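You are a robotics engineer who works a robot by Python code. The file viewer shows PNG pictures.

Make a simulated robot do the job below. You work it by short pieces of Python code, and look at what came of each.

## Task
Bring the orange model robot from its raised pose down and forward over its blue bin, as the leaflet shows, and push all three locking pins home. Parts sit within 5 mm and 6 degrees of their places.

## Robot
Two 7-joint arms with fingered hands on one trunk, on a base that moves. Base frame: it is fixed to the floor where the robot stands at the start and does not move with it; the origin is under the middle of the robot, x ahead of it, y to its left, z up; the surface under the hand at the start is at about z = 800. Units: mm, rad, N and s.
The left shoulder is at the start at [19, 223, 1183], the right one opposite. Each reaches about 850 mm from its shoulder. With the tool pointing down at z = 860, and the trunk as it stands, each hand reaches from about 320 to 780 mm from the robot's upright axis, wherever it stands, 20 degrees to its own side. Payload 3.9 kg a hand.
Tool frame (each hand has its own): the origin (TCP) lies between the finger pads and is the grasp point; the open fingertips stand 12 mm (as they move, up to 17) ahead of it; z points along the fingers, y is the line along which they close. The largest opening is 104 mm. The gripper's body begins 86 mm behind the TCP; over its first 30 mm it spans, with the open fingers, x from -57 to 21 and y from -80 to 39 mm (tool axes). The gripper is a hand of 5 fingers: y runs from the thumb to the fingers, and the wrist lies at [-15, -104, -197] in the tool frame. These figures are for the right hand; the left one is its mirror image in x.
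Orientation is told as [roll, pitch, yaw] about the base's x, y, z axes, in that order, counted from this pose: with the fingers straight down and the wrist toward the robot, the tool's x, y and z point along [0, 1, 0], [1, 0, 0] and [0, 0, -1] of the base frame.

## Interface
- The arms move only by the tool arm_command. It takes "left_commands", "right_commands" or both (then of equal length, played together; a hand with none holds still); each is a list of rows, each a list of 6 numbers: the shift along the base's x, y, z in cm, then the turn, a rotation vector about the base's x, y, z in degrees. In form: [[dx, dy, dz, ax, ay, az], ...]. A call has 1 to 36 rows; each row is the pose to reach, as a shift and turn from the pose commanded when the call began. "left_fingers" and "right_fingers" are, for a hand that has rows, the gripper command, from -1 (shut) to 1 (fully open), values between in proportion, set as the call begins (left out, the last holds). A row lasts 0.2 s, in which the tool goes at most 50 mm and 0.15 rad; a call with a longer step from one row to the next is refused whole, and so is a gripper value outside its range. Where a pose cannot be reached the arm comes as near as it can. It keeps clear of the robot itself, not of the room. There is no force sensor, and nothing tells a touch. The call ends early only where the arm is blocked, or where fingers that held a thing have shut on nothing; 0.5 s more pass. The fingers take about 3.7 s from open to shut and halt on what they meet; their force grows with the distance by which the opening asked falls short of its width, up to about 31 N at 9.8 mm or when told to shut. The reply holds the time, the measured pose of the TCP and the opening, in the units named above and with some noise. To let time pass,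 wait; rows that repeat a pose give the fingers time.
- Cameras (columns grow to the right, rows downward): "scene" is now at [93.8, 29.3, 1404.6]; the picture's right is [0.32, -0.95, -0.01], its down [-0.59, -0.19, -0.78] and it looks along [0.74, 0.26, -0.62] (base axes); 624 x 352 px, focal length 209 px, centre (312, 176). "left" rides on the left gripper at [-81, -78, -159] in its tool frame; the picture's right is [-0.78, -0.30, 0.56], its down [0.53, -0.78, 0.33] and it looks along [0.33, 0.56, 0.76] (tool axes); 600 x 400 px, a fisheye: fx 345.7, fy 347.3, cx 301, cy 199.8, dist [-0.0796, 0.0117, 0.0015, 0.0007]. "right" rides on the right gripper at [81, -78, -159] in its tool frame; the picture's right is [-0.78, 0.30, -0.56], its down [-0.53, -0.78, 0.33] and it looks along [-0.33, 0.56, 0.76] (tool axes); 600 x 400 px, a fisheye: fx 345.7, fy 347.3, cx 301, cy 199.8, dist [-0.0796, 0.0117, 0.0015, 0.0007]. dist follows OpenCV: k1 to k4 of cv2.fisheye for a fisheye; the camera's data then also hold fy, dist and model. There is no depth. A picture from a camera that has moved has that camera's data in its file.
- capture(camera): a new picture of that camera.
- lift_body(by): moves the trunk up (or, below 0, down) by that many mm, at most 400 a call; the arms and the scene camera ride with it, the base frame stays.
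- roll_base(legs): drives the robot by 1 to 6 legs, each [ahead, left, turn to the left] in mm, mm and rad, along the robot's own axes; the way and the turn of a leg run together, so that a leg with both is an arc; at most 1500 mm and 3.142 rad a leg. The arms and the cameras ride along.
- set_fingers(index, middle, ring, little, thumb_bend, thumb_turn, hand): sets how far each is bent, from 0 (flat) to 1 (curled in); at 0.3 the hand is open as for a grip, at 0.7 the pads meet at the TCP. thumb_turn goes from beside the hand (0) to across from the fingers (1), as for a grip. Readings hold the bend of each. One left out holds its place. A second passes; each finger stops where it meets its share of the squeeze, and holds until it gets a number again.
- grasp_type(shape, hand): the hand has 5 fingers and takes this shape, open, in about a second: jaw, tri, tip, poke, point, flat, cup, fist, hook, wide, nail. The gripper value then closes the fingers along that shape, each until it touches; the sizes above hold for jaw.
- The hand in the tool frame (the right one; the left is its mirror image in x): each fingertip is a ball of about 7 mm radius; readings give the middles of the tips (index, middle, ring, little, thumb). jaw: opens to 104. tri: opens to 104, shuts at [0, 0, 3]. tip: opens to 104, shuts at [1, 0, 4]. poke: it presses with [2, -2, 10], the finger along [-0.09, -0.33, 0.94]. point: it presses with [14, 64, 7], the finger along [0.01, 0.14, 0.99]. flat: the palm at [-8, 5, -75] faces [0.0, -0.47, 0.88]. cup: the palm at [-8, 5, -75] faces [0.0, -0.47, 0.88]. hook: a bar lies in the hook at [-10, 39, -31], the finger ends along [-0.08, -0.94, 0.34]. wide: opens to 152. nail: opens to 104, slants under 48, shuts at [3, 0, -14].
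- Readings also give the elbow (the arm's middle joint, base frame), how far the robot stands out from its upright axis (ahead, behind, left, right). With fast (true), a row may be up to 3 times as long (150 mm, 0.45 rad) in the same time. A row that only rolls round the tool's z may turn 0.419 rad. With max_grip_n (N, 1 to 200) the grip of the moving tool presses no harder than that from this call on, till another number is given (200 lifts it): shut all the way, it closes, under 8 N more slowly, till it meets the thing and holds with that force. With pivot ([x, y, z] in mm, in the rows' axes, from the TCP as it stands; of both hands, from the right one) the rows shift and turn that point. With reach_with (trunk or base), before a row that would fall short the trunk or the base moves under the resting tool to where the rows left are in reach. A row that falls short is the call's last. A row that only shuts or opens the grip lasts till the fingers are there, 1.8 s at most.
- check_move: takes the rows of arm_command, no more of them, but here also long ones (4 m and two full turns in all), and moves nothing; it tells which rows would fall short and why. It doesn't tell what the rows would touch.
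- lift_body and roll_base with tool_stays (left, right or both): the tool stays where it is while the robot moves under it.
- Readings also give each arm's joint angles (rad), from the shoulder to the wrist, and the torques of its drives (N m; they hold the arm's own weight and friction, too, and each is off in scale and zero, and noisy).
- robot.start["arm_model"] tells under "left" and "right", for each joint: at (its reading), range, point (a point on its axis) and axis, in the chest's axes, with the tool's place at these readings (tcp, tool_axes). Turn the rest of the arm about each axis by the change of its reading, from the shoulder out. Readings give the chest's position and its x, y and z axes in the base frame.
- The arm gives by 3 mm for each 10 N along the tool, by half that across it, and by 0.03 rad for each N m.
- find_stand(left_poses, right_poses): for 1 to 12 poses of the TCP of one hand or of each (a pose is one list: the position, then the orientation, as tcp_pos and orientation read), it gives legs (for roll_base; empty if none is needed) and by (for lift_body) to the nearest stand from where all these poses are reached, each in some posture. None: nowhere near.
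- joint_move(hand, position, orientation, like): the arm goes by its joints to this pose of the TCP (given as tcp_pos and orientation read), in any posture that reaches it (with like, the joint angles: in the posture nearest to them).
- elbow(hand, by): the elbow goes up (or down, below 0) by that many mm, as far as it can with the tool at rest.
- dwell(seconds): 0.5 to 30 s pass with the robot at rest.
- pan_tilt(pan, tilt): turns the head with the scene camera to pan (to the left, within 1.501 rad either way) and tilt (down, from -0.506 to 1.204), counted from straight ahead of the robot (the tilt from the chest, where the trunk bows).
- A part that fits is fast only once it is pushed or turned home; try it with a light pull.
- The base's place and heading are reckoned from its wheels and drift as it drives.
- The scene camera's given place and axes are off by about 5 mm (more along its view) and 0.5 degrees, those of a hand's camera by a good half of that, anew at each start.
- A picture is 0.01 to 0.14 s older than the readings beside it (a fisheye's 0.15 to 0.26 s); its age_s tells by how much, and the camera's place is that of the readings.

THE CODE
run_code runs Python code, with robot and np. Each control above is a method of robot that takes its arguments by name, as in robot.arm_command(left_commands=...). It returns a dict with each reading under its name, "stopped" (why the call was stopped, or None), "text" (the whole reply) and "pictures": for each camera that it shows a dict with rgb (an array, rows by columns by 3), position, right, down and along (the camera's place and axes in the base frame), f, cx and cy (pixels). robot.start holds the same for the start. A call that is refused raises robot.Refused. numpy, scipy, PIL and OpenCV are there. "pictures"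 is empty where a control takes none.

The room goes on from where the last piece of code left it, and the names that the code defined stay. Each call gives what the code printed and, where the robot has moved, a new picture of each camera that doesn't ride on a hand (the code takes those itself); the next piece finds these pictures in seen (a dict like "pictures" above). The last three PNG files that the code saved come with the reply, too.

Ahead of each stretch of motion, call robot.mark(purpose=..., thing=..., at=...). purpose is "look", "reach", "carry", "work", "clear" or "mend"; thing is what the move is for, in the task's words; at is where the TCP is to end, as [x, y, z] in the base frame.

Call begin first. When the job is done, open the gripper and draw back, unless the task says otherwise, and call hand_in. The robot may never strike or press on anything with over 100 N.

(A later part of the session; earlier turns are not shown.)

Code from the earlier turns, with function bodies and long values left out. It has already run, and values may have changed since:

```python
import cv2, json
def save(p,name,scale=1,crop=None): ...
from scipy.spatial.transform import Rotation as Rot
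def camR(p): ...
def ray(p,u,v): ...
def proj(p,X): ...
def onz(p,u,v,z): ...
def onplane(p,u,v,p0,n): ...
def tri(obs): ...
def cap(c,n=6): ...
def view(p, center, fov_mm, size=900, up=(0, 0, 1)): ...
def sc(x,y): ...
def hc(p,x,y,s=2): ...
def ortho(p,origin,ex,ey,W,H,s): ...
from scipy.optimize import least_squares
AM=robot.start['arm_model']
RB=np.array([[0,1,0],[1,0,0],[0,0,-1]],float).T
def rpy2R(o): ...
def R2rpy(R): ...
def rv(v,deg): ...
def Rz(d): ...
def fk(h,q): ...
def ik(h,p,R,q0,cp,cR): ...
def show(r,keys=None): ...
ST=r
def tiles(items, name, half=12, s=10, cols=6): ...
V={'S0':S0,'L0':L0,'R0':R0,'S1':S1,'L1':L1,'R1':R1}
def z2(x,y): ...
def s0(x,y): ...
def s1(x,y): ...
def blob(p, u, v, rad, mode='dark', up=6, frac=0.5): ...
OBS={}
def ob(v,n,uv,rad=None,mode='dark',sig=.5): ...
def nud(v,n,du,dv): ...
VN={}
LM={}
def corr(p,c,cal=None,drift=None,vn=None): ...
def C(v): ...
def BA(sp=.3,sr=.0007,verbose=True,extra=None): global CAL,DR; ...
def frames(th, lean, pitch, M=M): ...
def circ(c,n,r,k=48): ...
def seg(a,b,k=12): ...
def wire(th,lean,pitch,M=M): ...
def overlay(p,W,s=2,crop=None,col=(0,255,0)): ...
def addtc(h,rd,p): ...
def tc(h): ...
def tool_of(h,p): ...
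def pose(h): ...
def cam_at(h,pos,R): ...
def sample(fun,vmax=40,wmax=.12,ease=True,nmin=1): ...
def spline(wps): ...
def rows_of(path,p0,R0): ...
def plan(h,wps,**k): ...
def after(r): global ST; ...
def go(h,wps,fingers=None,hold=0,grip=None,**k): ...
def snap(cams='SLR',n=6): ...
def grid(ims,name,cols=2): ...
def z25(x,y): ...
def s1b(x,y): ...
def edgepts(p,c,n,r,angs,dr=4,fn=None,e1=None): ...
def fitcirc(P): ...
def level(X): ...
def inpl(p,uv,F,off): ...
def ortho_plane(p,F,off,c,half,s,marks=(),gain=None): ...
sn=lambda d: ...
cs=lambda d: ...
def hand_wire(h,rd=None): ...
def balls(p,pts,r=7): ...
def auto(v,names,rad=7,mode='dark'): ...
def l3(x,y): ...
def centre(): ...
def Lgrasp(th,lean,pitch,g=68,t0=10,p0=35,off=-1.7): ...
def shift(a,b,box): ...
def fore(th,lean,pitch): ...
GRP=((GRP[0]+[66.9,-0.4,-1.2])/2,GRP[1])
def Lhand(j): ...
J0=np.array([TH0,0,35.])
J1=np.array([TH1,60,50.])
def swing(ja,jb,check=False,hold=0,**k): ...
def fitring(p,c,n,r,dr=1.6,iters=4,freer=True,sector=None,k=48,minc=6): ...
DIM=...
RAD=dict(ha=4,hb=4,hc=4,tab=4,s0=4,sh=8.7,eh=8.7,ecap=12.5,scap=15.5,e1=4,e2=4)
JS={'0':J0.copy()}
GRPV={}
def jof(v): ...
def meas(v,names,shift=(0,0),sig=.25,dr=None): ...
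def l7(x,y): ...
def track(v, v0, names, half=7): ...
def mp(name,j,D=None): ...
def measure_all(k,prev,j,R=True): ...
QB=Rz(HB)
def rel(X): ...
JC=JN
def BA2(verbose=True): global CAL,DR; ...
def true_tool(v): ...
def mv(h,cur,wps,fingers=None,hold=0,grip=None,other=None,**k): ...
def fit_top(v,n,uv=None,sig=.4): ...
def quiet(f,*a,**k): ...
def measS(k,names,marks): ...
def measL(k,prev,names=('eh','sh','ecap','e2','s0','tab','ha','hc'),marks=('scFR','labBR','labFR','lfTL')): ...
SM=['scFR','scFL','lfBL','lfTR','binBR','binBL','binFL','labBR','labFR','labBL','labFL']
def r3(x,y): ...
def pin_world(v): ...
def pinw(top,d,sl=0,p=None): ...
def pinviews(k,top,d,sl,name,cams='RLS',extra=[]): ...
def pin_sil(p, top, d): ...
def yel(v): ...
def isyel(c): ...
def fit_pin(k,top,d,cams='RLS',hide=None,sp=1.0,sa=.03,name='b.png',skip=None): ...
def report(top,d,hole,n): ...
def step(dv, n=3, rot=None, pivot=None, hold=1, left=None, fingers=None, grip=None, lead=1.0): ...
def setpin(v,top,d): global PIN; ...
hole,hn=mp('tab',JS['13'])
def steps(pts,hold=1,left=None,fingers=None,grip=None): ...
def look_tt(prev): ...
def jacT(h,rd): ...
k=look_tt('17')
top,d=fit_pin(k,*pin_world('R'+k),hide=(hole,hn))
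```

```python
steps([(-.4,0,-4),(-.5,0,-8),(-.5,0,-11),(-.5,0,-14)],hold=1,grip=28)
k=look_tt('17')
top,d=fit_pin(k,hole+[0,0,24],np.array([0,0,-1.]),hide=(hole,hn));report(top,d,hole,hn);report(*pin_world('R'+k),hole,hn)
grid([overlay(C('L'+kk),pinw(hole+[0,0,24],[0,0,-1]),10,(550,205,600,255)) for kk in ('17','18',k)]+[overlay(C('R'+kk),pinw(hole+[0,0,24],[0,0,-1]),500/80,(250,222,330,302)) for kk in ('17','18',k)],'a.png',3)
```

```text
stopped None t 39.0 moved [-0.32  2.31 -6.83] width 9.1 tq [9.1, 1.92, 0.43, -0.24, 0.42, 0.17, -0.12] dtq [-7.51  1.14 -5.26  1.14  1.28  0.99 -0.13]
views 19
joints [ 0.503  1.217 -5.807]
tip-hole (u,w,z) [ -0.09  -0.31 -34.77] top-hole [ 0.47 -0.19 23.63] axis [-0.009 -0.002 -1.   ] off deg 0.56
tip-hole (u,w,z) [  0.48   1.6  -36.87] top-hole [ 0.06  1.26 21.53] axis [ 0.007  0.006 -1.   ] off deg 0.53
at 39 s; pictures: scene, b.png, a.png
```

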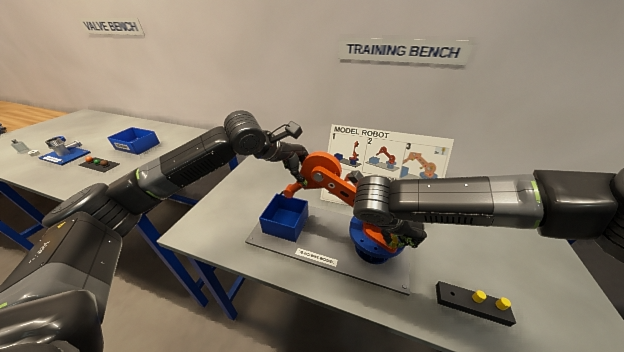

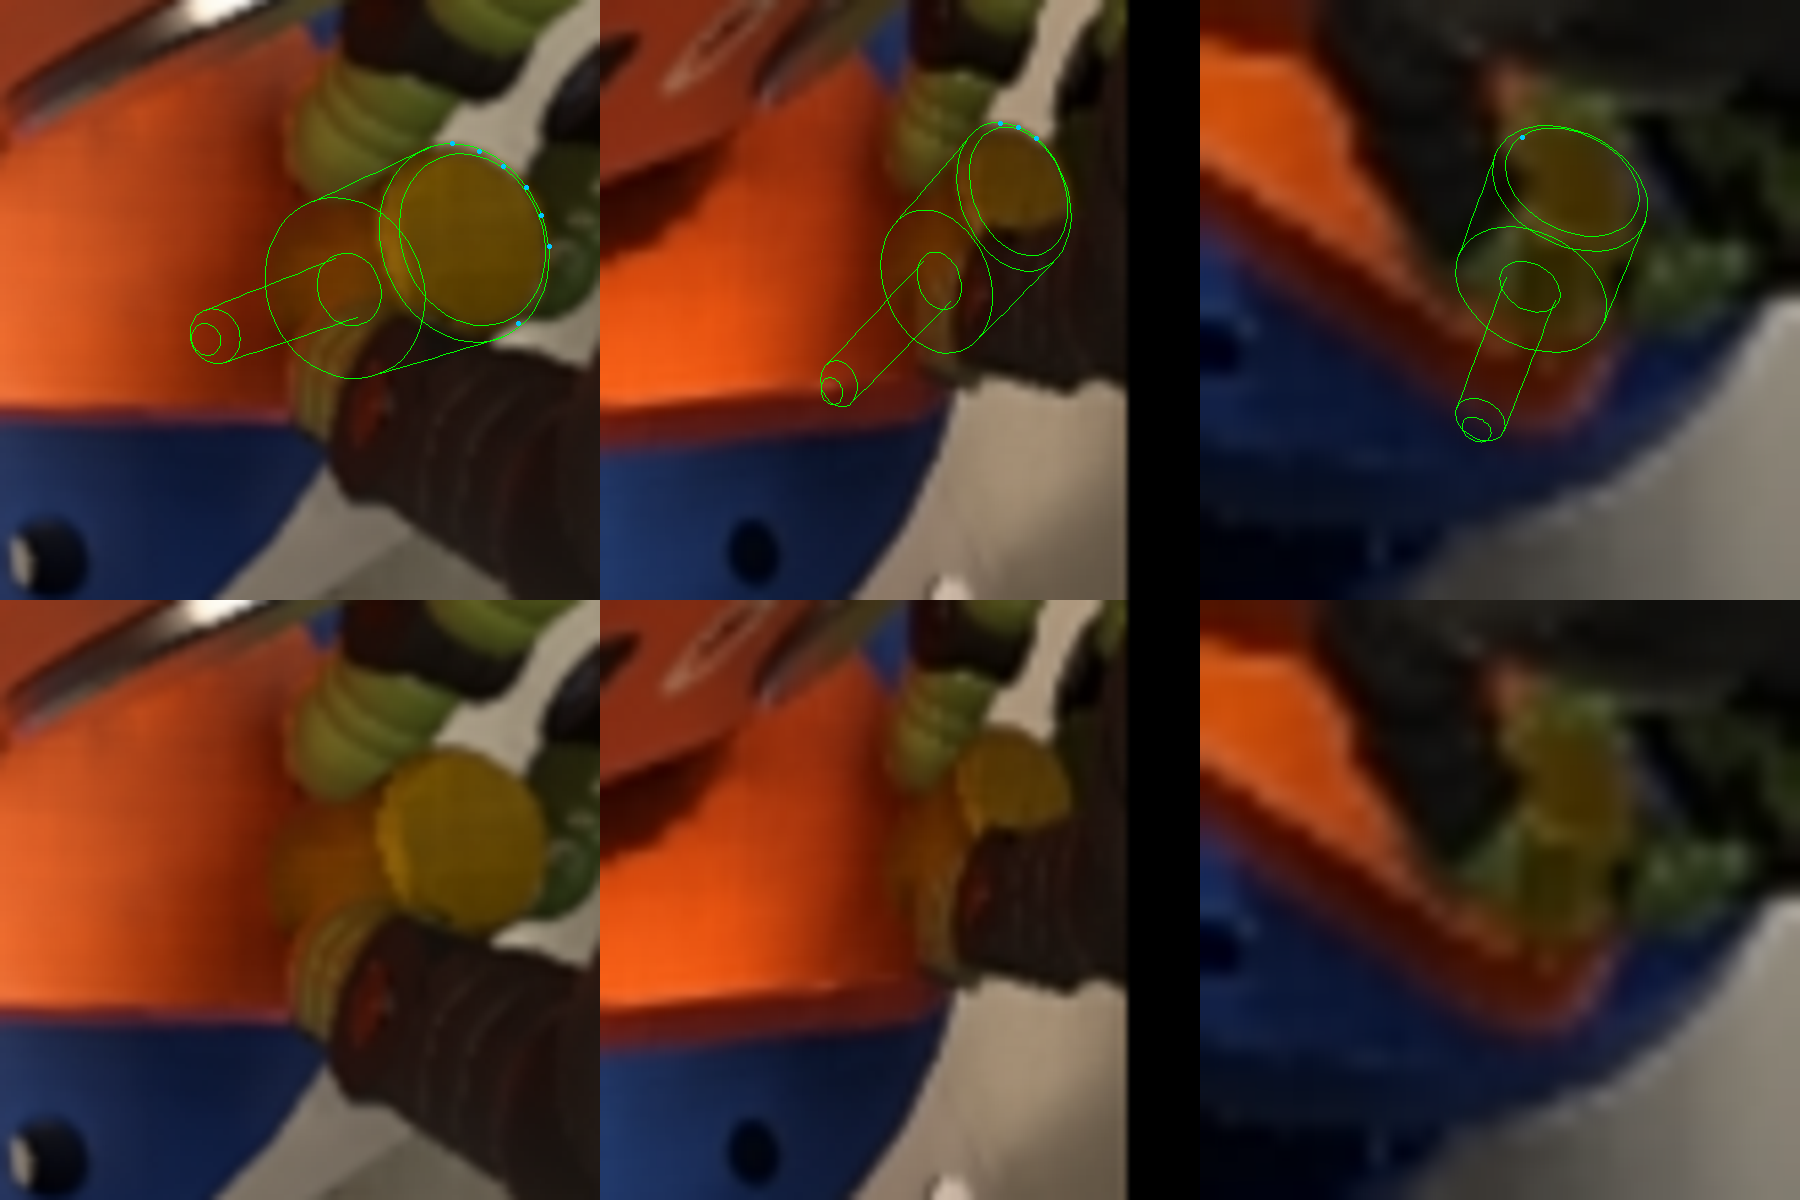

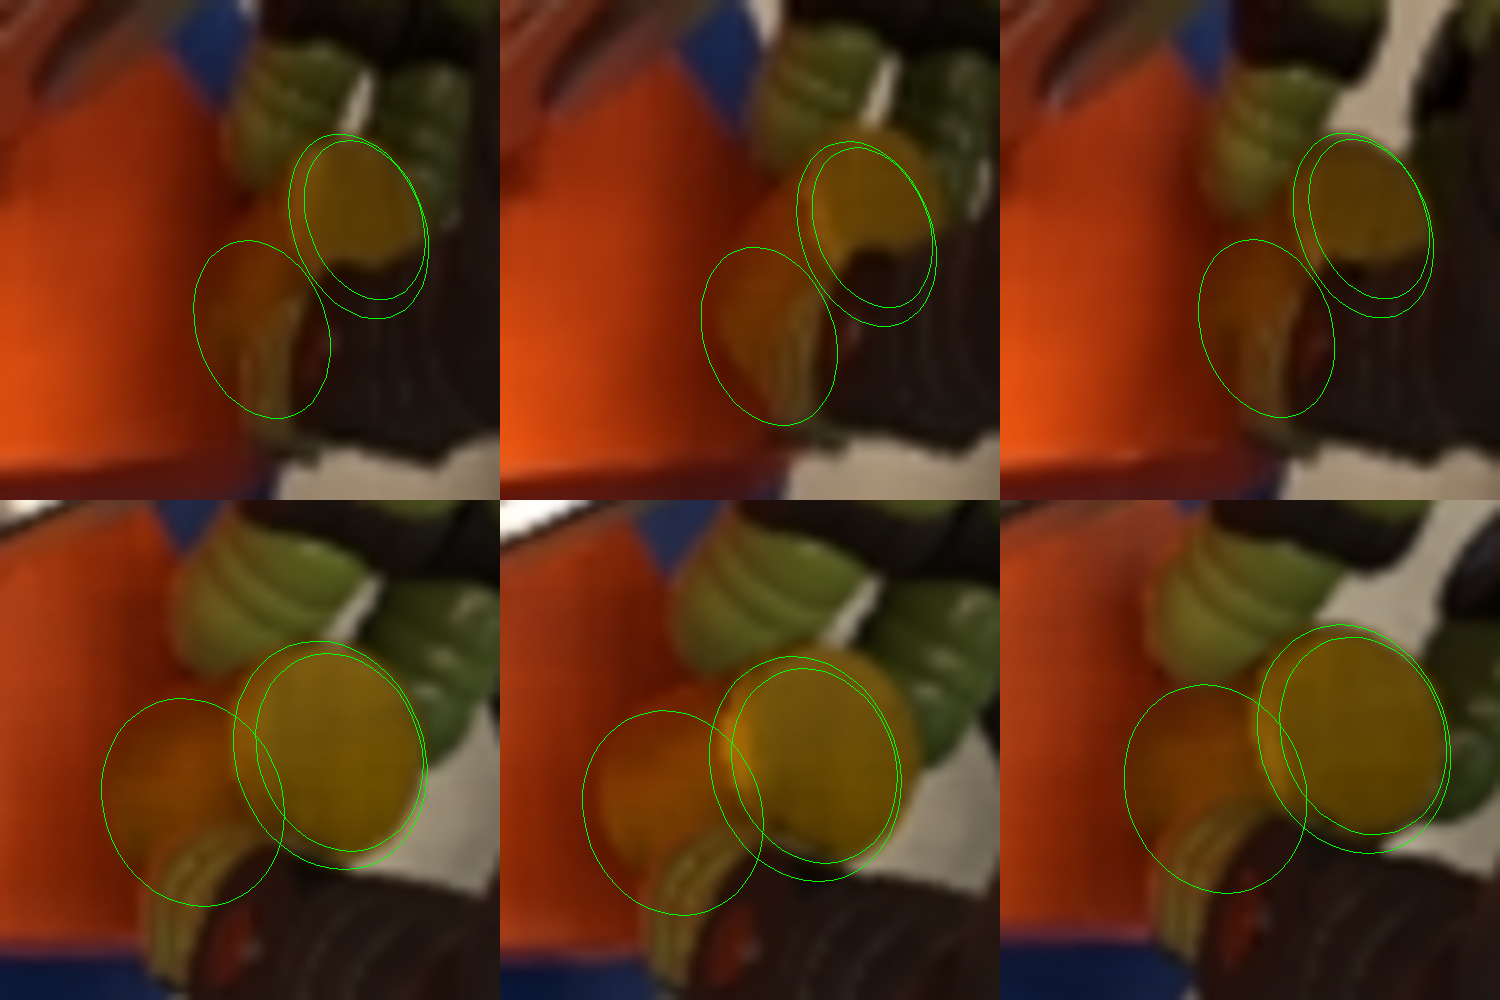

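```python
steps([(0,0,5),(0,0,9.5),(0,0,12)],hold=1)
k=look_tt('18')
top,d=fit_pin(k,hole+[0,0,25],np.array([0,0,-1.]),hide=(hole,hn),sp=2);report(top,d,hole,hn);report(*pin_world('R'+k),hole,hn)
grid([overlay(C('L'+kk),pinw(hole+[0,0,24],[0,0,-1]),10,(550,205,600,255)) for kk in ('18','19',k)]+[overlay(C('R'+kk),pinw(hole+[0,0,24],[0,0,-1]),500/80,(250,222,330,302)) for kk in ('18','19',k)],'b.png',3)
```

```text
stopped None t 40.1 moved [-1.48  0.56  1.91] width 7.6 tq [17.27, 1.77, 4.78, -2.02, -1.05, -1.83, 0.04] dtq [ 8.17 -0.15  4.35 -1.78 -1.47 -2.    0.16]
views 20
joints [ 0.494  1.346 -5.413]
tip-hole (u,w,z) [  0.33  -1.09 -34.36] top-hole [ 0.75 -1.08 24.04] axis [-0.007 -0.    -1.   ] off deg 0.41
tip-hole (u,w,z) [ -1.8    1.79 -35.04] top-hole [-1.52  1.45 23.35] axis [-0.005  0.006 -1.   ] off deg 0.43
at 40 s; pictures: scene, b.png
```

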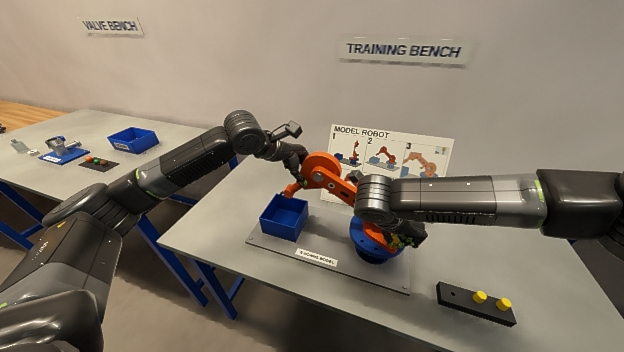

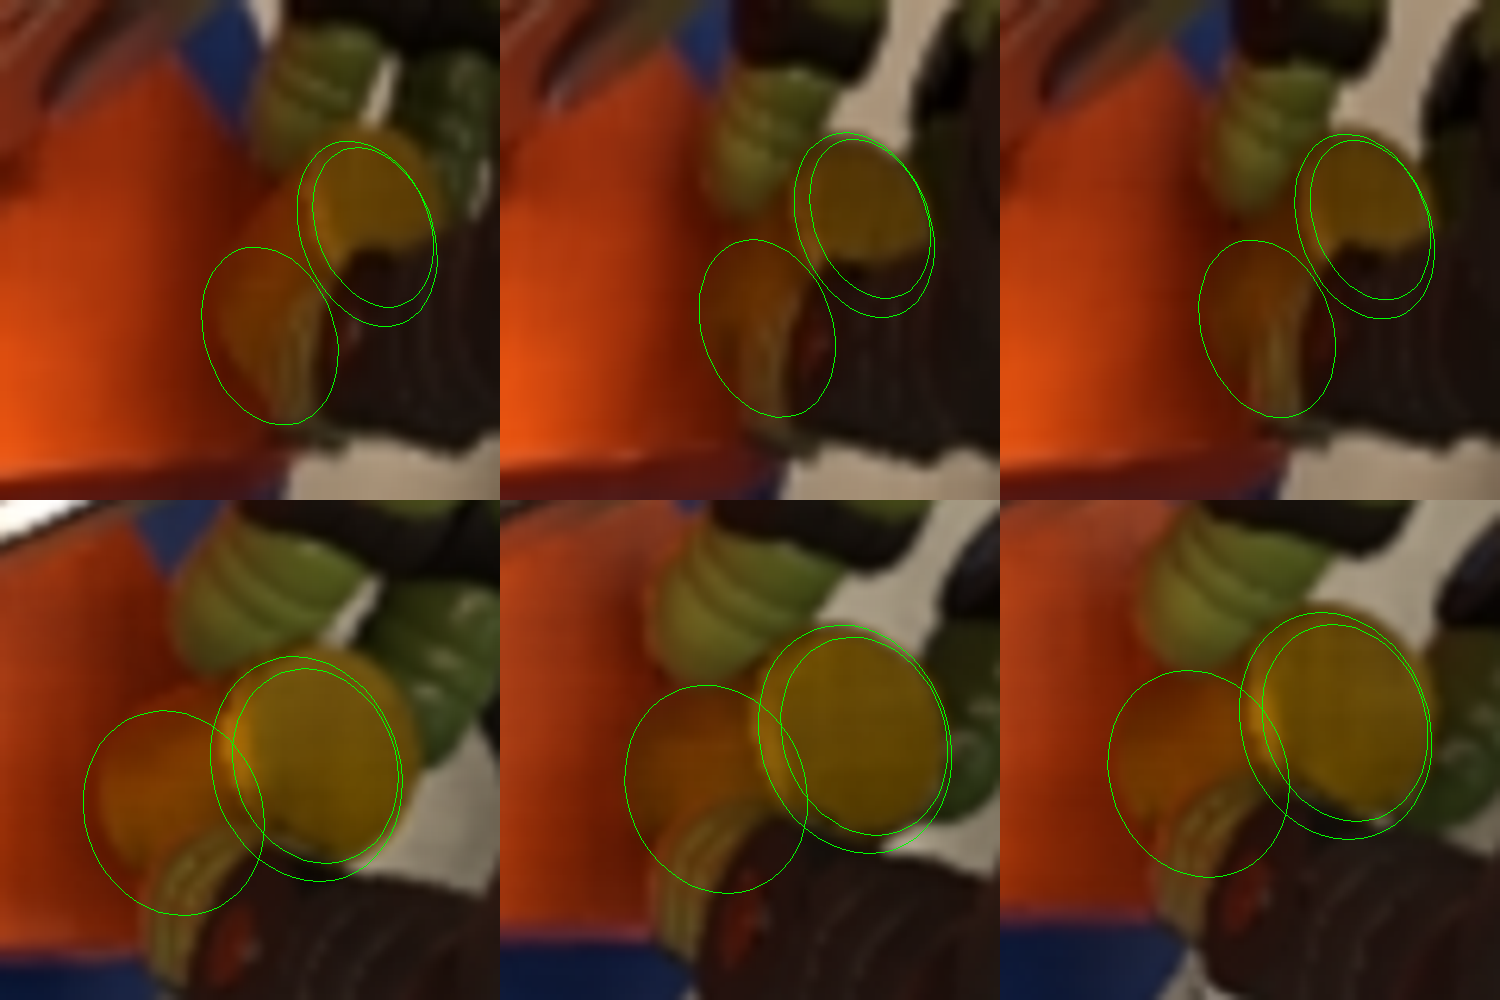

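```python
HB=DIM['hb'];QB=Rz(HB)
robot.mark(purpose='clear',thing='first locking pin',at=[round(float(x)) for x in hole+[0,0,70]])
r=steps([(0,0,-2)],hold=3,fingers=-0.3);show(r,['right_f'])
k=look_tt('18')
top,d=fit_pin(k,hole+[0,0,24],np.array([0,0,-1.]),hide=(hole,hn),sp=2);report(top,d,hole,hn)
RP=Rz(HB-10)@RB
RH_=QB@rv([1,0,0],-10)@rv([0,1,0],-90)@RB
cur=true_tool('R'+k);pk=LM['p2']+[0,0,-7.5]
sh=mp('sh',J1)[0];U=QB[:,0];Wv=QB[:,1]
rows,_=plan('right',[(cur[0]+[0,0,40],cur[1]),(pk+[0,0,60],RP),(pk,RP),(pk+[0,0,60],RP),(sh-U*90,RH_),(sh-U*10,RH_)],vmax=100,wmax=.3,ease=False)
print(robot.check_move(right_commands=rows)['text'])
```

```text
stopped None t 41.4 moved [ 0.9  -1.58 -1.25] width 35.0 tq [16.47, 0.18, 5.88, -0.59, -0.49, -0.64, 0.04] dtq [-0.8  -1.59  1.1   1.43  0.56  1.19  0.  ]
stopped None
right_fingertips [[9.9, 24.7, 4.1], [-9.3, 25.4, 4.0], [-25.1, -6.6, -59.0], [-36.9, -8.6, -64.6], [0.2, -26.9, 3.0]]
views 21
joints [ 0.244  1.395 -5.086]
tip-hole (u,w,z) [ -2.77  -7.69 -34.63] top-hole [ 0.67  1.37 22.96] axis [-0.059 -0.155 -0.986] off deg 9.55
right hand would fall short: row 7, 8, 9 (row 7: joint 4 at its end (1 is at the shoulder); short by 49.0 mm and 0.244 rad; another posture of the arm reaches the last pose; with reach_with the robot looks for a place from which the rows are in reach)
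right fingertips at the last pose, as now bent (base frame): [[653.0, 279.0, 1026.0], [647.0, 261.0, 1029.0], [581.0, 260.0, 1000.0], [572.0, 250.0, 1001.0], [647.0, 262.0, 976.0]]
at 41 s; pictures: scene, b.png
```

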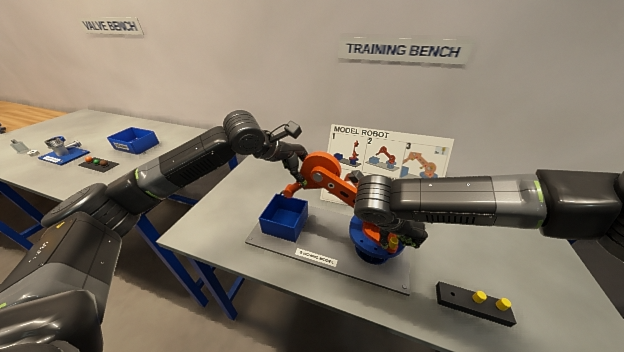

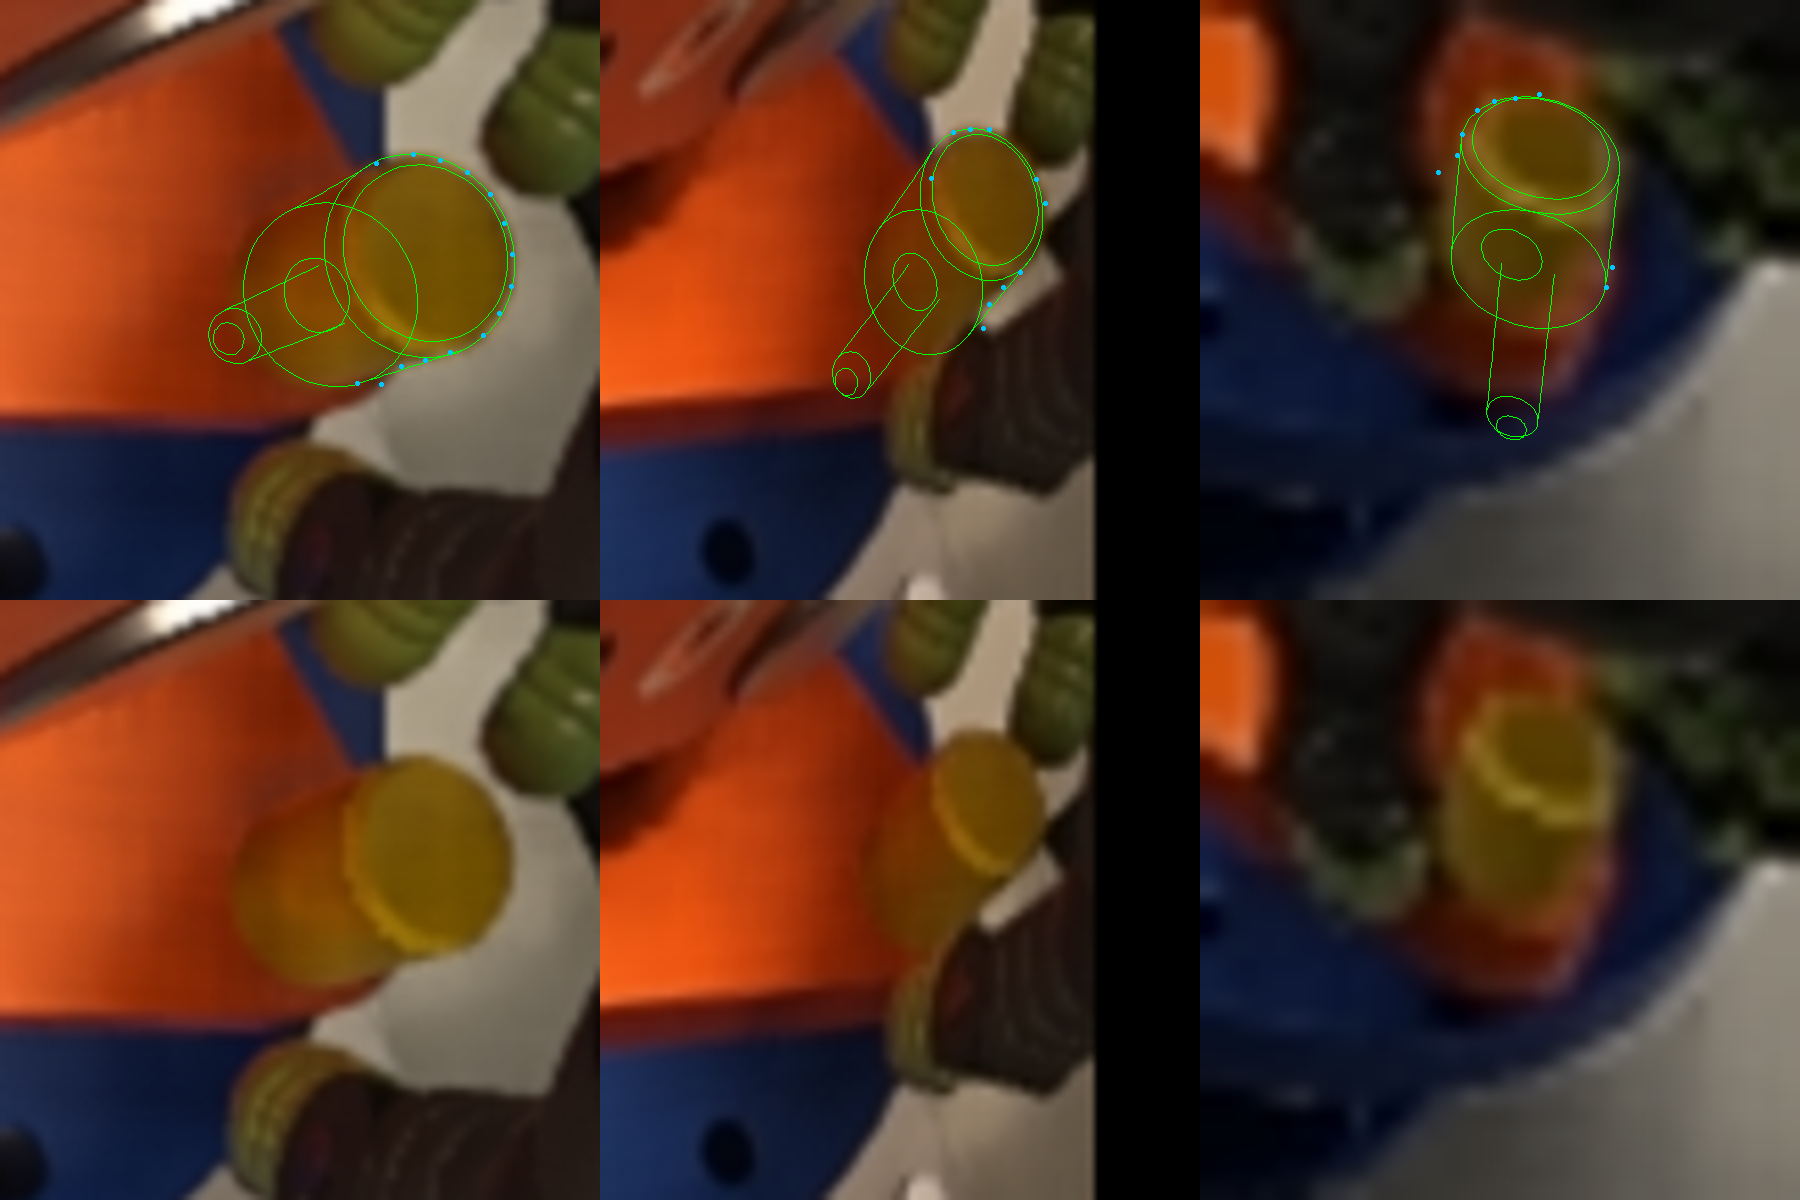

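```python
def Wd(u,w,z): return np.array([DIM['cx'],DIM['cy'],0])+QB@[u,w,z]
def ltrim(dj,m=4):
    def f(n):
        global JC
        JN=JC+np.array(dj);rows=rows_of([Lhand(JC+(JN-JC)*min(1,(i+1)/min(m,n))) for i in range(n)],*Lhand(JC));JC=JN;return rows
    return f
robot.mark(purpose='reach',thing='second locking pin',at=[round(float(x)) for x in pk])
c0=rel(cur[0]);print(c0)
wps=[(Wd(c0[0]-1,c0[1]-2,c0[2]+34),cur[1]),(Wd(-68,-125,978),Rz(HB-36)@RB),(pk+[0,0,62]+Wv*8,Rz(HB-11)@RB),(pk+[0,0,35],RP)]
r=mv('right',cur,wps,other=ltrim([0,-1.35,3.8]),vmax=36);CUR=wps[-1];show(r,['right_j','right_f','left_joint t'])
def look_pick(prev,marks,pins):
    k=snap('SLR');JS[k]=JS[prev].copy();GRPV[k]=k;return k
k=look_pick('21',[],[])
overlay(C('R'+k),sum([pinw(LM[n],[0,0,-1]) for n in ('p2','p3')],[])+[circ(LM[n],[0,0,1],4) for n in ('h1','scFR','scBR','hoB','hoF','plFR')],2.5).save('r.png')
overlay(C('L'+k),[circ(*mp(n,J1),RAD[n]) for n in ('eh','sh','ecap','e2','s0','ha','hc')],5,(360,120,600,330)).save('l.png')
```

```text
[-55.297 -39.439 940.074]
rows 11 stopped None t 44.1 err [-0.07 -1.79  2.29] [0.1  0.19 0.08] width 36.3
stopped None
left_joint torques [13.8, 0.03, 9.83, 3.68, 0.73, 2.86, 0.07]
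right_fingertips [[8.4, 25.2, 4.3], [-9.0, 25.3, 4.1], [-24.7, -7.0, -55.3], [-36.9, -7.4, -60.7], [0.2, -26.9, 3.0]]
right_joint angles [1.834, 1.138, -2.178, 2.18, 0.714, -1.063, 1.534]
right_joint torques [10.41, -1.92, 5.81, 1.13, -0.78, 0.12, 0.03]
views 22
at 44 s; pictures: scene, r.png, l.png
```

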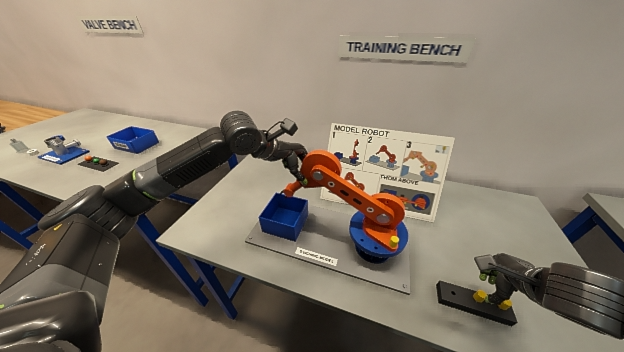

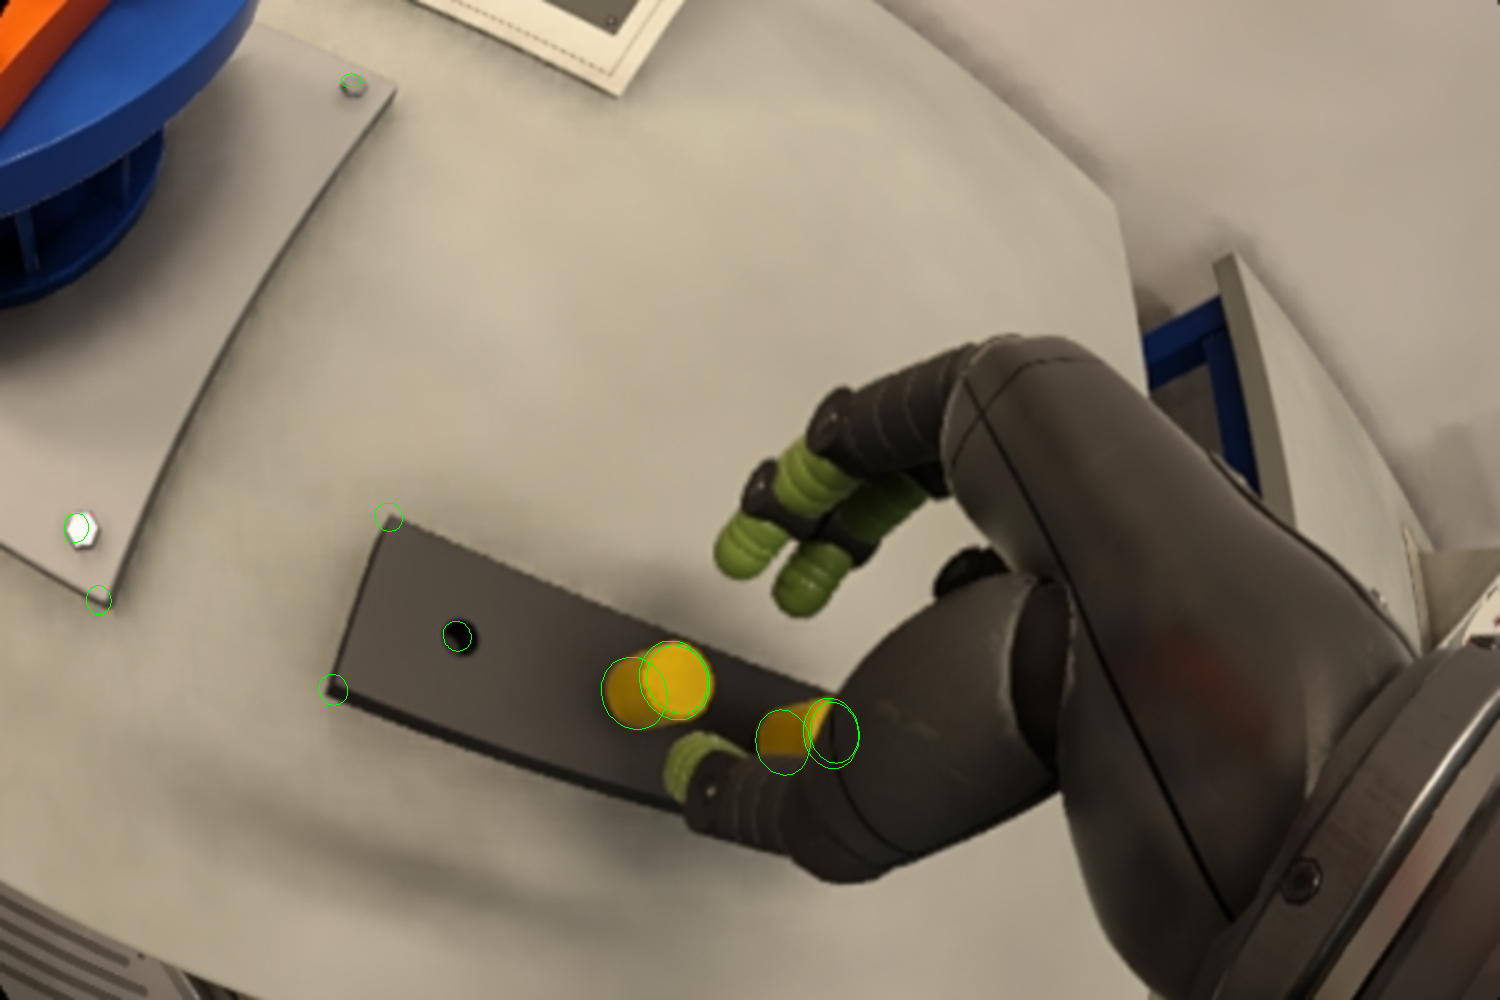

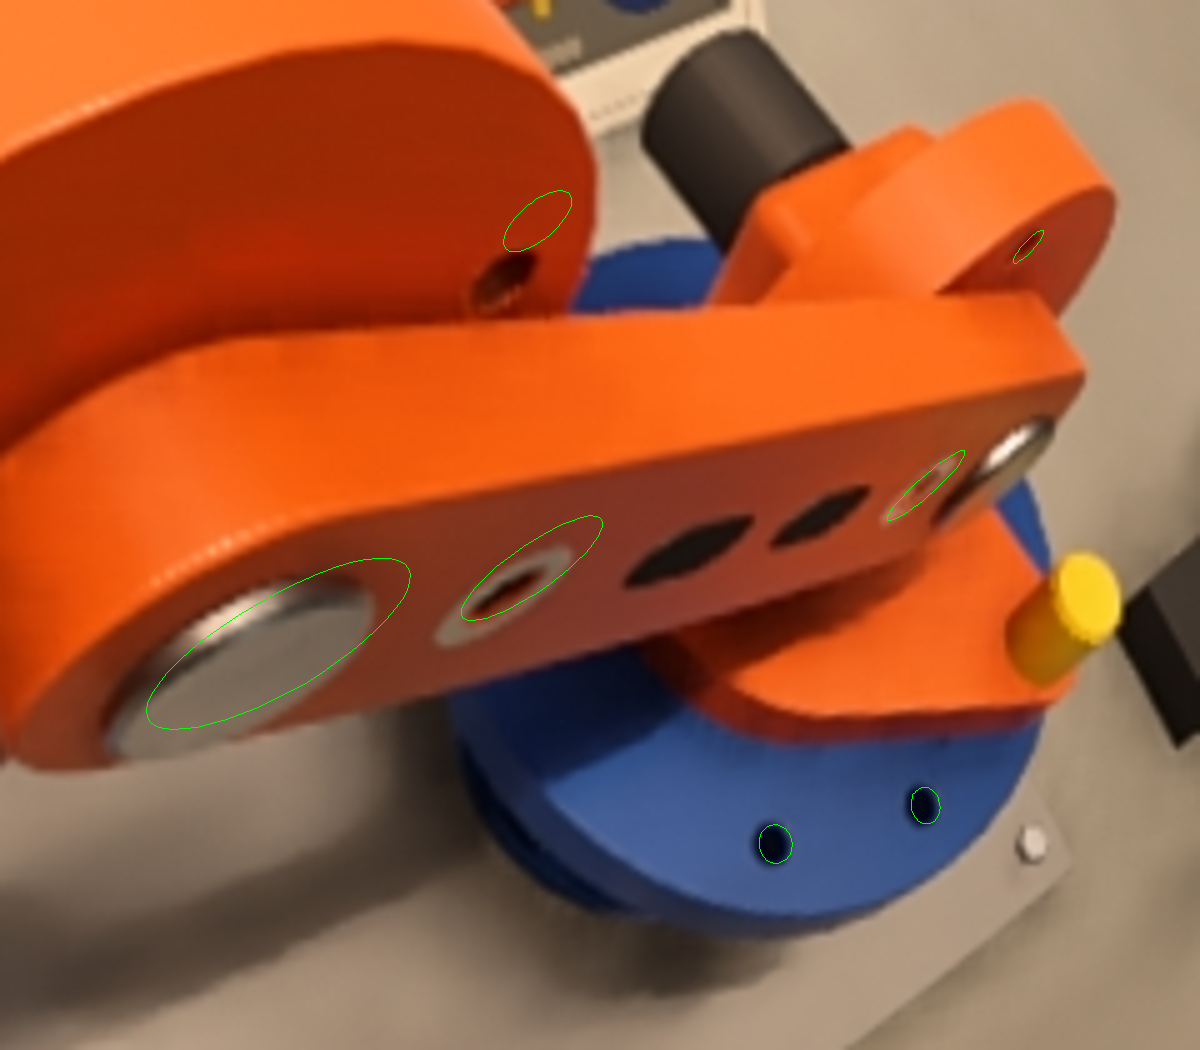

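```python
def l22(x,y): return (360+(x+.5)/5-.5,120+(y+.5)/5-.5)
ob('L22','e2',l22(504,283));ob('L22','eh',l22(503,597));ob('L22','ecap',l22(243,677));ob('L22','sh',l22(920,490))
its=meas('L22',['eh','sh','ecap','e2','ha','hc']);ob('L22','scFR',l22(1033,844),6,'bright');track('L22','L7',['labBR','labFR','lfTL'])
its+=measS('22',['ecap','k1','k2','ha','hc','sh','eh'],SM+['lfBR'])
ob('R22','scFR',z25(80,529),14,'bright');ob('R22','scBR',z25(354,82));ob('R22','lfBR',z25(619,97),sig=1.5);ob('R22','h1',z25(460,638),13);ob('R22','hoB',z25(392,515));ob('R22','hoF',z25(335,685));ob('R22','plFR',z25(106,601));ob('R22','plBR',z25(396,87))
its.append(fit_top('R22','p2'))
BA2(22);tiles(its,'a.png',half=18,s=5,cols=8)
p,R=true_tool('R22');print('pin in tool',R.T@(LM['p2']-p),R.T@[0,0,-1])
def jac6(h,rd):
    q=np.array(rd[h+'_joint angles']);p,R,_=fk(h,q);A=np.array(rd['chest axes'])@QB;J=[]
    for i in range(7):
        p2,R2,_=fk(h,q+1e-5*np.eye(7)[i]);J.append(np.r_[(p2-p)/1e-2@A,Rot.from_matrix(R2@R.T).as_rotvec()/1e-5@A])
    return np.array(J)
def wrench(h,dt):
    J=jac6(h,ST);w=1/np.array([.7,.7,.4,.4,.12,.12,.06]);A=np.vstack([J*w[:,None],np.diag([1/30]*3+[1/.3]*3)]);return np.linalg.lstsq(A,np.r_[np.array(dt)*w,np.zeros(6)],rcond=None)[0]
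T9=np.array([13.72, 5.17, 9.26, 1.54, -0.62, 0.46, -0.29])
for nme,t in (('7',[12.22, 7.77, 8.76, 0.96, -0.58, -0.02, -0.25]),('8',[13.44, 6.49, 9.04, 0.79, -0.7, 0.12, -0.26]),('22',ST['left_joint torques'])): print(nme,wrench('left',np.array(t)-T9))
for kk in ('7','8','9','13','21','22'):
    E,Q=fore(*JS.get(kk,J0));p,R=true_tool('L'+kk);print(kk,JS[kk],rel(p),Q.T@(p-E),np.degrees(Rot.from_matrix(Q.T@R@GRP[1].T).as_rotvec()))
print(ST['left_fingertips'],ST['left_width'])
```

```text
L22 labBR [-1.   -0.22] 0.99 | L22 labFR [-0.92 -0.3 ] 1.0 | L22 lfTL [-0.62 -0.16] 1.0 | 
L22 10 rms 0.18 [] [-0.1 -0.4  0.4 -0.   1.5 -0.3]
R22 9 rms 0.44 [] [-0.3  0.8  1.3  0.8  0.3  0.1]
S22 19 rms 0.18 [] [ 0.   0.1 -0.   0.1  0.   0. ]
S [ 3.1  3.3  4.8  5.7  2.2 -3.6] L [ 0.5  1.   1.8 -1.5  0.4 -4.9] R [-0.4  0.9  5.7 -0.5 -4.3 -0.3] 
{'cx': 670.53, 'cy': 223.29, 'zb': 907.38, 'ht': 16.45, 'hs': 73.97, 'L': 199.58, 'rp': 40.02, 'rt': 66.97, 'fu': 27.51, 'ff': 8.03, 'fc': 30.53, 'hb': -17.13, 'k1': 79.88, 'k2': 119.66, 'wg': 139.11, 'wn': 15.37, 'wh': 0.33}
state 21 [73.111 61.399 46.422] joint errors [ 0.24  1.4  -4.98] +- [0.16 0.16 0.98]
state 22 [72.77  61.423 46.603] joint errors [-0.1   1.42 -4.82] +- [0.14 0.15 0.79]
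pin in tool [ 0.034  0.382 30.734] [0.    0.004 1.   ]
7 [-1.981  3.367 -1.387 -0.367 -0.066 -0.007]
8 [-0.406  2.242 -0.484 -0.152  0.078 -0.012]
22 [  4.38  -11.076   0.514  -0.376  -0.063  -0.272]
7 [73.421 59.345 52.755] [   0.745  210.828 1034.516] [62.357 -2.902  1.737] [ 1.015 -1.825 -1.09 ]
8 [73.388 60.417 49.767] [   0.626  215.757 1033.968] [62.294 -2.711  2.551] [ 1.205 -1.581 -1.211]
9 [72.985 61.098 47.092] [   2.72   216.609 1034.061] [60.555 -3.289  0.895] [ 1.056  0.628 -1.129]
13 [72.98  61.131 46.063] [   3.352  219.747 1033.54 ] [63.003 -3.91   1.735] [ 1.129  1.682 -1.048]
21 [73.111 61.399 46.422] [   2.898  219.582 1034.044] [61.605 -3.958  2.591] [ 1.337  1.443 -1.241]
22 [72.77  61.423 46.603] [   3.722  217.382 1033.649] [60.305 -3.475  0.953] [ 0.903  4.669 -0.979]
[[-8.2, 14.1, 3.4], [9.9, 14.4, 4.3], [24.8, -3.8, -65.4], [37.0, -5.1, -71.0], [2.2, -14.8, 1.6]] 12.0
at 44 s; pictures: a.png
```

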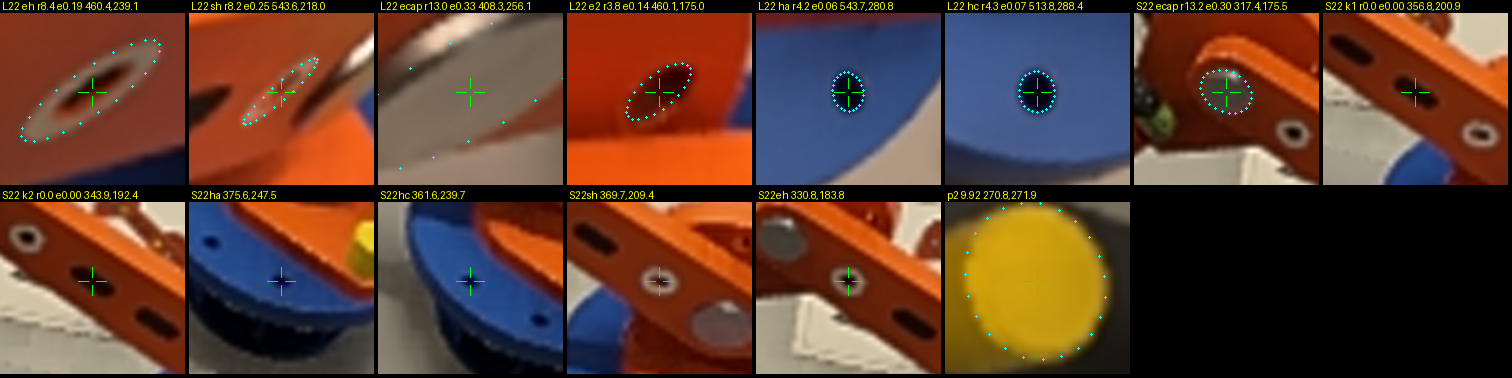

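```python
def gfeat(h,q):
    m=AM[h];R=np.eye(3);t=np.zeros(3);pts=[];ax=[]
    for i in range(7):
        a=np.array(m['axis'][i]);a=a/np.linalg.norm(a);p=np.array(m['point'][i]);pts.append(R@p+t);ax.append(R@a)
        Ri=Rot.from_rotvec(a*(q[i]-m['at'][i])).as_matrix();t=t+R@(p-Ri@p);R=R@Ri
    tcp=R@np.array(m['tcp'])+t;Rt=R@np.array(m['tool_axes']).T;g=np.array([-.034,0,.9994])*9.81e-3
    ms=[(3,pts[3]),(5,pts[5]),(7,tcp+Rt@[15,-50,-120])]
    return np.array([[ax[i]@np.cross(c-pts[i],g) if i<n else 0 for n,c in ms] for i in range(7)])
free=[([1.22, 0.852, -0.778, 1.787, 0.963, -1.607, 0.66],[13.88, 3.32, 7.94, 2.28, -0.35, 0.95, -0.04]),([1.218, 0.852, -0.777, 1.785, 0.965, -1.609, 0.66],[13.68, 2.55, 7.98, 2.23, -0.34, 0.99, -0.04]),([1.524, 0.546, -0.703, 1.333, 1.515, -1.768, -0.209],[15.93, 0.95, 6.9, 2.74, 0.35, 1.18, -0.03]),([1.838, -0.019, -0.867, 0.442, 1.585, -1.681, -0.599],[18.18, 1.32, 4.09, 3.7, 0.58, 0.89, -0.04]),([1.632, 0.127, -0.929, 0.855, 1.604, -1.576, -0.424],[18.26, -0.19, 6.12, 3.25, 0.54, 0.82, -0.07])]
Fg=[gfeat('left',q) for q,t in free];sg=np.array([.7,.7,.4,.4,.12,.12,.06])
s=least_squares(lambda x:np.concatenate([((f@x[:3])*(1+x[3:10])+x[10:]-t)/sg for f,(q,t) in zip(Fg,free)]+[x[3:10]/.05,x[10:]/(sg*1.5)]),np.r_[1,1,1,np.zeros(14)]);GX=s.x;print(GX,np.round(s.fun[:35].reshape(5,7),1))
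def lforce(rd=None,t=None,q=None):
    rd=rd or ST;q=rd['left_joint angles'] if q is None else q;t=rd['left_joint torques'] if t is None else t
    Wn=wrench('left',np.array(t)-((gfeat('left',q)@GX[:3])*(1+GX[3:10])+GX[10:]))
    return 'F',np.round(Wn[:3],1),'raise-shoulder Nm',round(.217*Wn[2]-.052*Wn[1],2),'open-elbow Nm',round(.042*Wn[2]+.045*Wn[1],2)
q7=[1.161, 0.963, -0.92, 1.895, 1.203, -1.166, 0.969]
print(lforce(t=[12.22, 7.77, 8.76, 0.96, -0.58, -0.02, -0.25],q=q7));print(lforce(t=T9));print(lforce())
```

```text
[ 1.866  0.915  1.469 -0.02   0.007  0.019 -0.001 -0.023  0.016 -0.    -0.411  0.413  0.591  0.501  0.062  0.315 -0.043] [[-0.2 -1.   0.1 -0.4 -0.5 -0.  -0.1]
 [ 0.   0.1  0.  -0.3 -0.5 -0.4 -0.1]
 [ 0.1 -0.4 -0.8 -0.6 -0.3 -1.2 -0.2]
 [ 0.3 -0.  -0.2  0.6  0.8 -0.5  0.1]
 [ 0.   1.   0.2  0.2  0.3  0.9  0.6]]
('F', array([-4.8,  8.1,  0.4]), 'raise-shoulder Nm', np.float64(-0.33), 'open-elbow Nm', np.float64(0.38))
('F', array([-2.8,  4.7,  1.6]), 'raise-shoulder Nm', np.float64(0.11), 'open-elbow Nm', np.float64(0.28))
('F', array([ 1.6, -6.3,  2.2]), 'raise-shoulder Nm', np.float64(0.8), 'open-elbow Nm', np.float64(-0.19))
at 44 s; pictures: none, as the robot has not moved
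```

```python
def measL2(k,prev,names=('eh','sh','ecap','e2','ha','hc'),marks=('scFR','labBR','labFR','lfTL')):
    v='L'+k;VN[v]=np.zeros(6);a=V['L'+prev]['rgb'];b=V[v]['rgb'];use=[]
    for n in list(names)+list(marks):
        if ('L'+prev,n) not in OBS: continue
        u0,v0,sg_=OBS[('L'+prev,n)];h={'ecap':30,'eh':18,'e2':10,'sh':11}.get(n,7);iu,iv=int(round(u0)),int(round(v0));m=24
        A=cv2.copyMakeBorder(a,60,60,60,60,cv2.BORDER_REPLICATE);Bm=cv2.copyMakeBorder(b,60,60,60,60,cv2.BORDER_REPLICATE)
        T=A[iv+60-h:iv+61+h,iu+60-h:iu+61+h];S_=Bm[iv+60-h-m:iv+61+h+m,iu+60-h-m:iu+61+h+m]
        Rm=cv2.matchTemplate(S_,T,cv2.TM_CCOEFF_NORMED);y,x=np.unravel_index(Rm[1:-1,1:-1].argmax(),(2*m-1,2*m-1));y+=1;x+=1
        if Rm[y,x]<.7: print('lost',n,Rm[y,x]);continue
        par=lambda l,c,r:.5*(l-r)/(l-2*c+r)
        OBS[(v,n)]=(u0+x-m+par(*Rm[y,x-1:x+2]),v0+y-m+par(*Rm[y-1:y+2,x]),sg_);use.append(n)
    return [(v+n,V[v],*OBS[(v,n)][:2]) for n in use]
def joints(k): return np.round(JS[k]-[DIM['hb']+90,60,JS[k][1]-10],2)
RM=['scFR','scBR','h1','hoB','hoF','plFR','plBR']
def look_pk(prev,ref,extra=[]):
    k=snap('SLR');JS[k]=JS[prev].copy();GRPV[k]=k
    its=measL2(k,'22')+measS(k,['ecap','k1','k2','ha','hc','sh','eh'],SM+['lfBR'])
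    VN['R'+k]=VN['R'+ref].copy();p=C('R'+k)
    quiet(track,'R'+k,'R'+ref,[n for n in RM+extra if ('R'+ref,n) in OBS and proj(p,LM[n])[0].min()>12],10)
    quiet(BA2,int(k));print('joints',joints(k),lforce());its+=[(n,V['R'+k],*OBS[('R'+k,n)][:2]) for n in RM+extra if ('R'+k,n) in OBS]
    c,n=mp('wr',JS[k]);its.append(('wr',V['S'+k],*proj(C('S'+k),c)[0],proj(C('S'+k),circ(c,n,13.8,24))))
    tiles(its,'a.png',half=18,s=5,cols=9);return k
ob('R22','p2',(271.5,272.0));quiet(BA2,22)
cur=true_tool('R22');pk=LM['p2']+[0,0,-7];print((pk-cur[0])@QB)
r=mv('right',cur,[(pk,RP)],other=ltrim([0,-1.4,4.2],5),vmax=14,hold=1);CUR=(pk,RP)
k=look_pk('22','22',['p2'])
p,R=true_tool('R'+k);print('pin in tool',R.T@(LM['p2']-p),R.T@[0,0,-1])
overlay(C('R'+k),pinw(LM['p2'],[0,0,-1]),6,(220,180,400,330)).save('r.png')
```

```text
[  0.307  -0.201 -37.414]
rows 6 stopped None t 45.4 err [-0.94 -0.01  0.29] [ 0.    0.09 -0.05] width 36.3
views 23
joints [-0.46  0.26  2.29] ('F', array([ 0.6, -7. ,  2.7]), 'raise-shoulder Nm', np.float64(0.95), 'open-elbow Nm', np.float64(-0.2))
pin in tool [ 0.291 -0.391 -8.679] [0.001 0.001 1.   ]
at 45 s; pictures: scene, a.png, r.png
```

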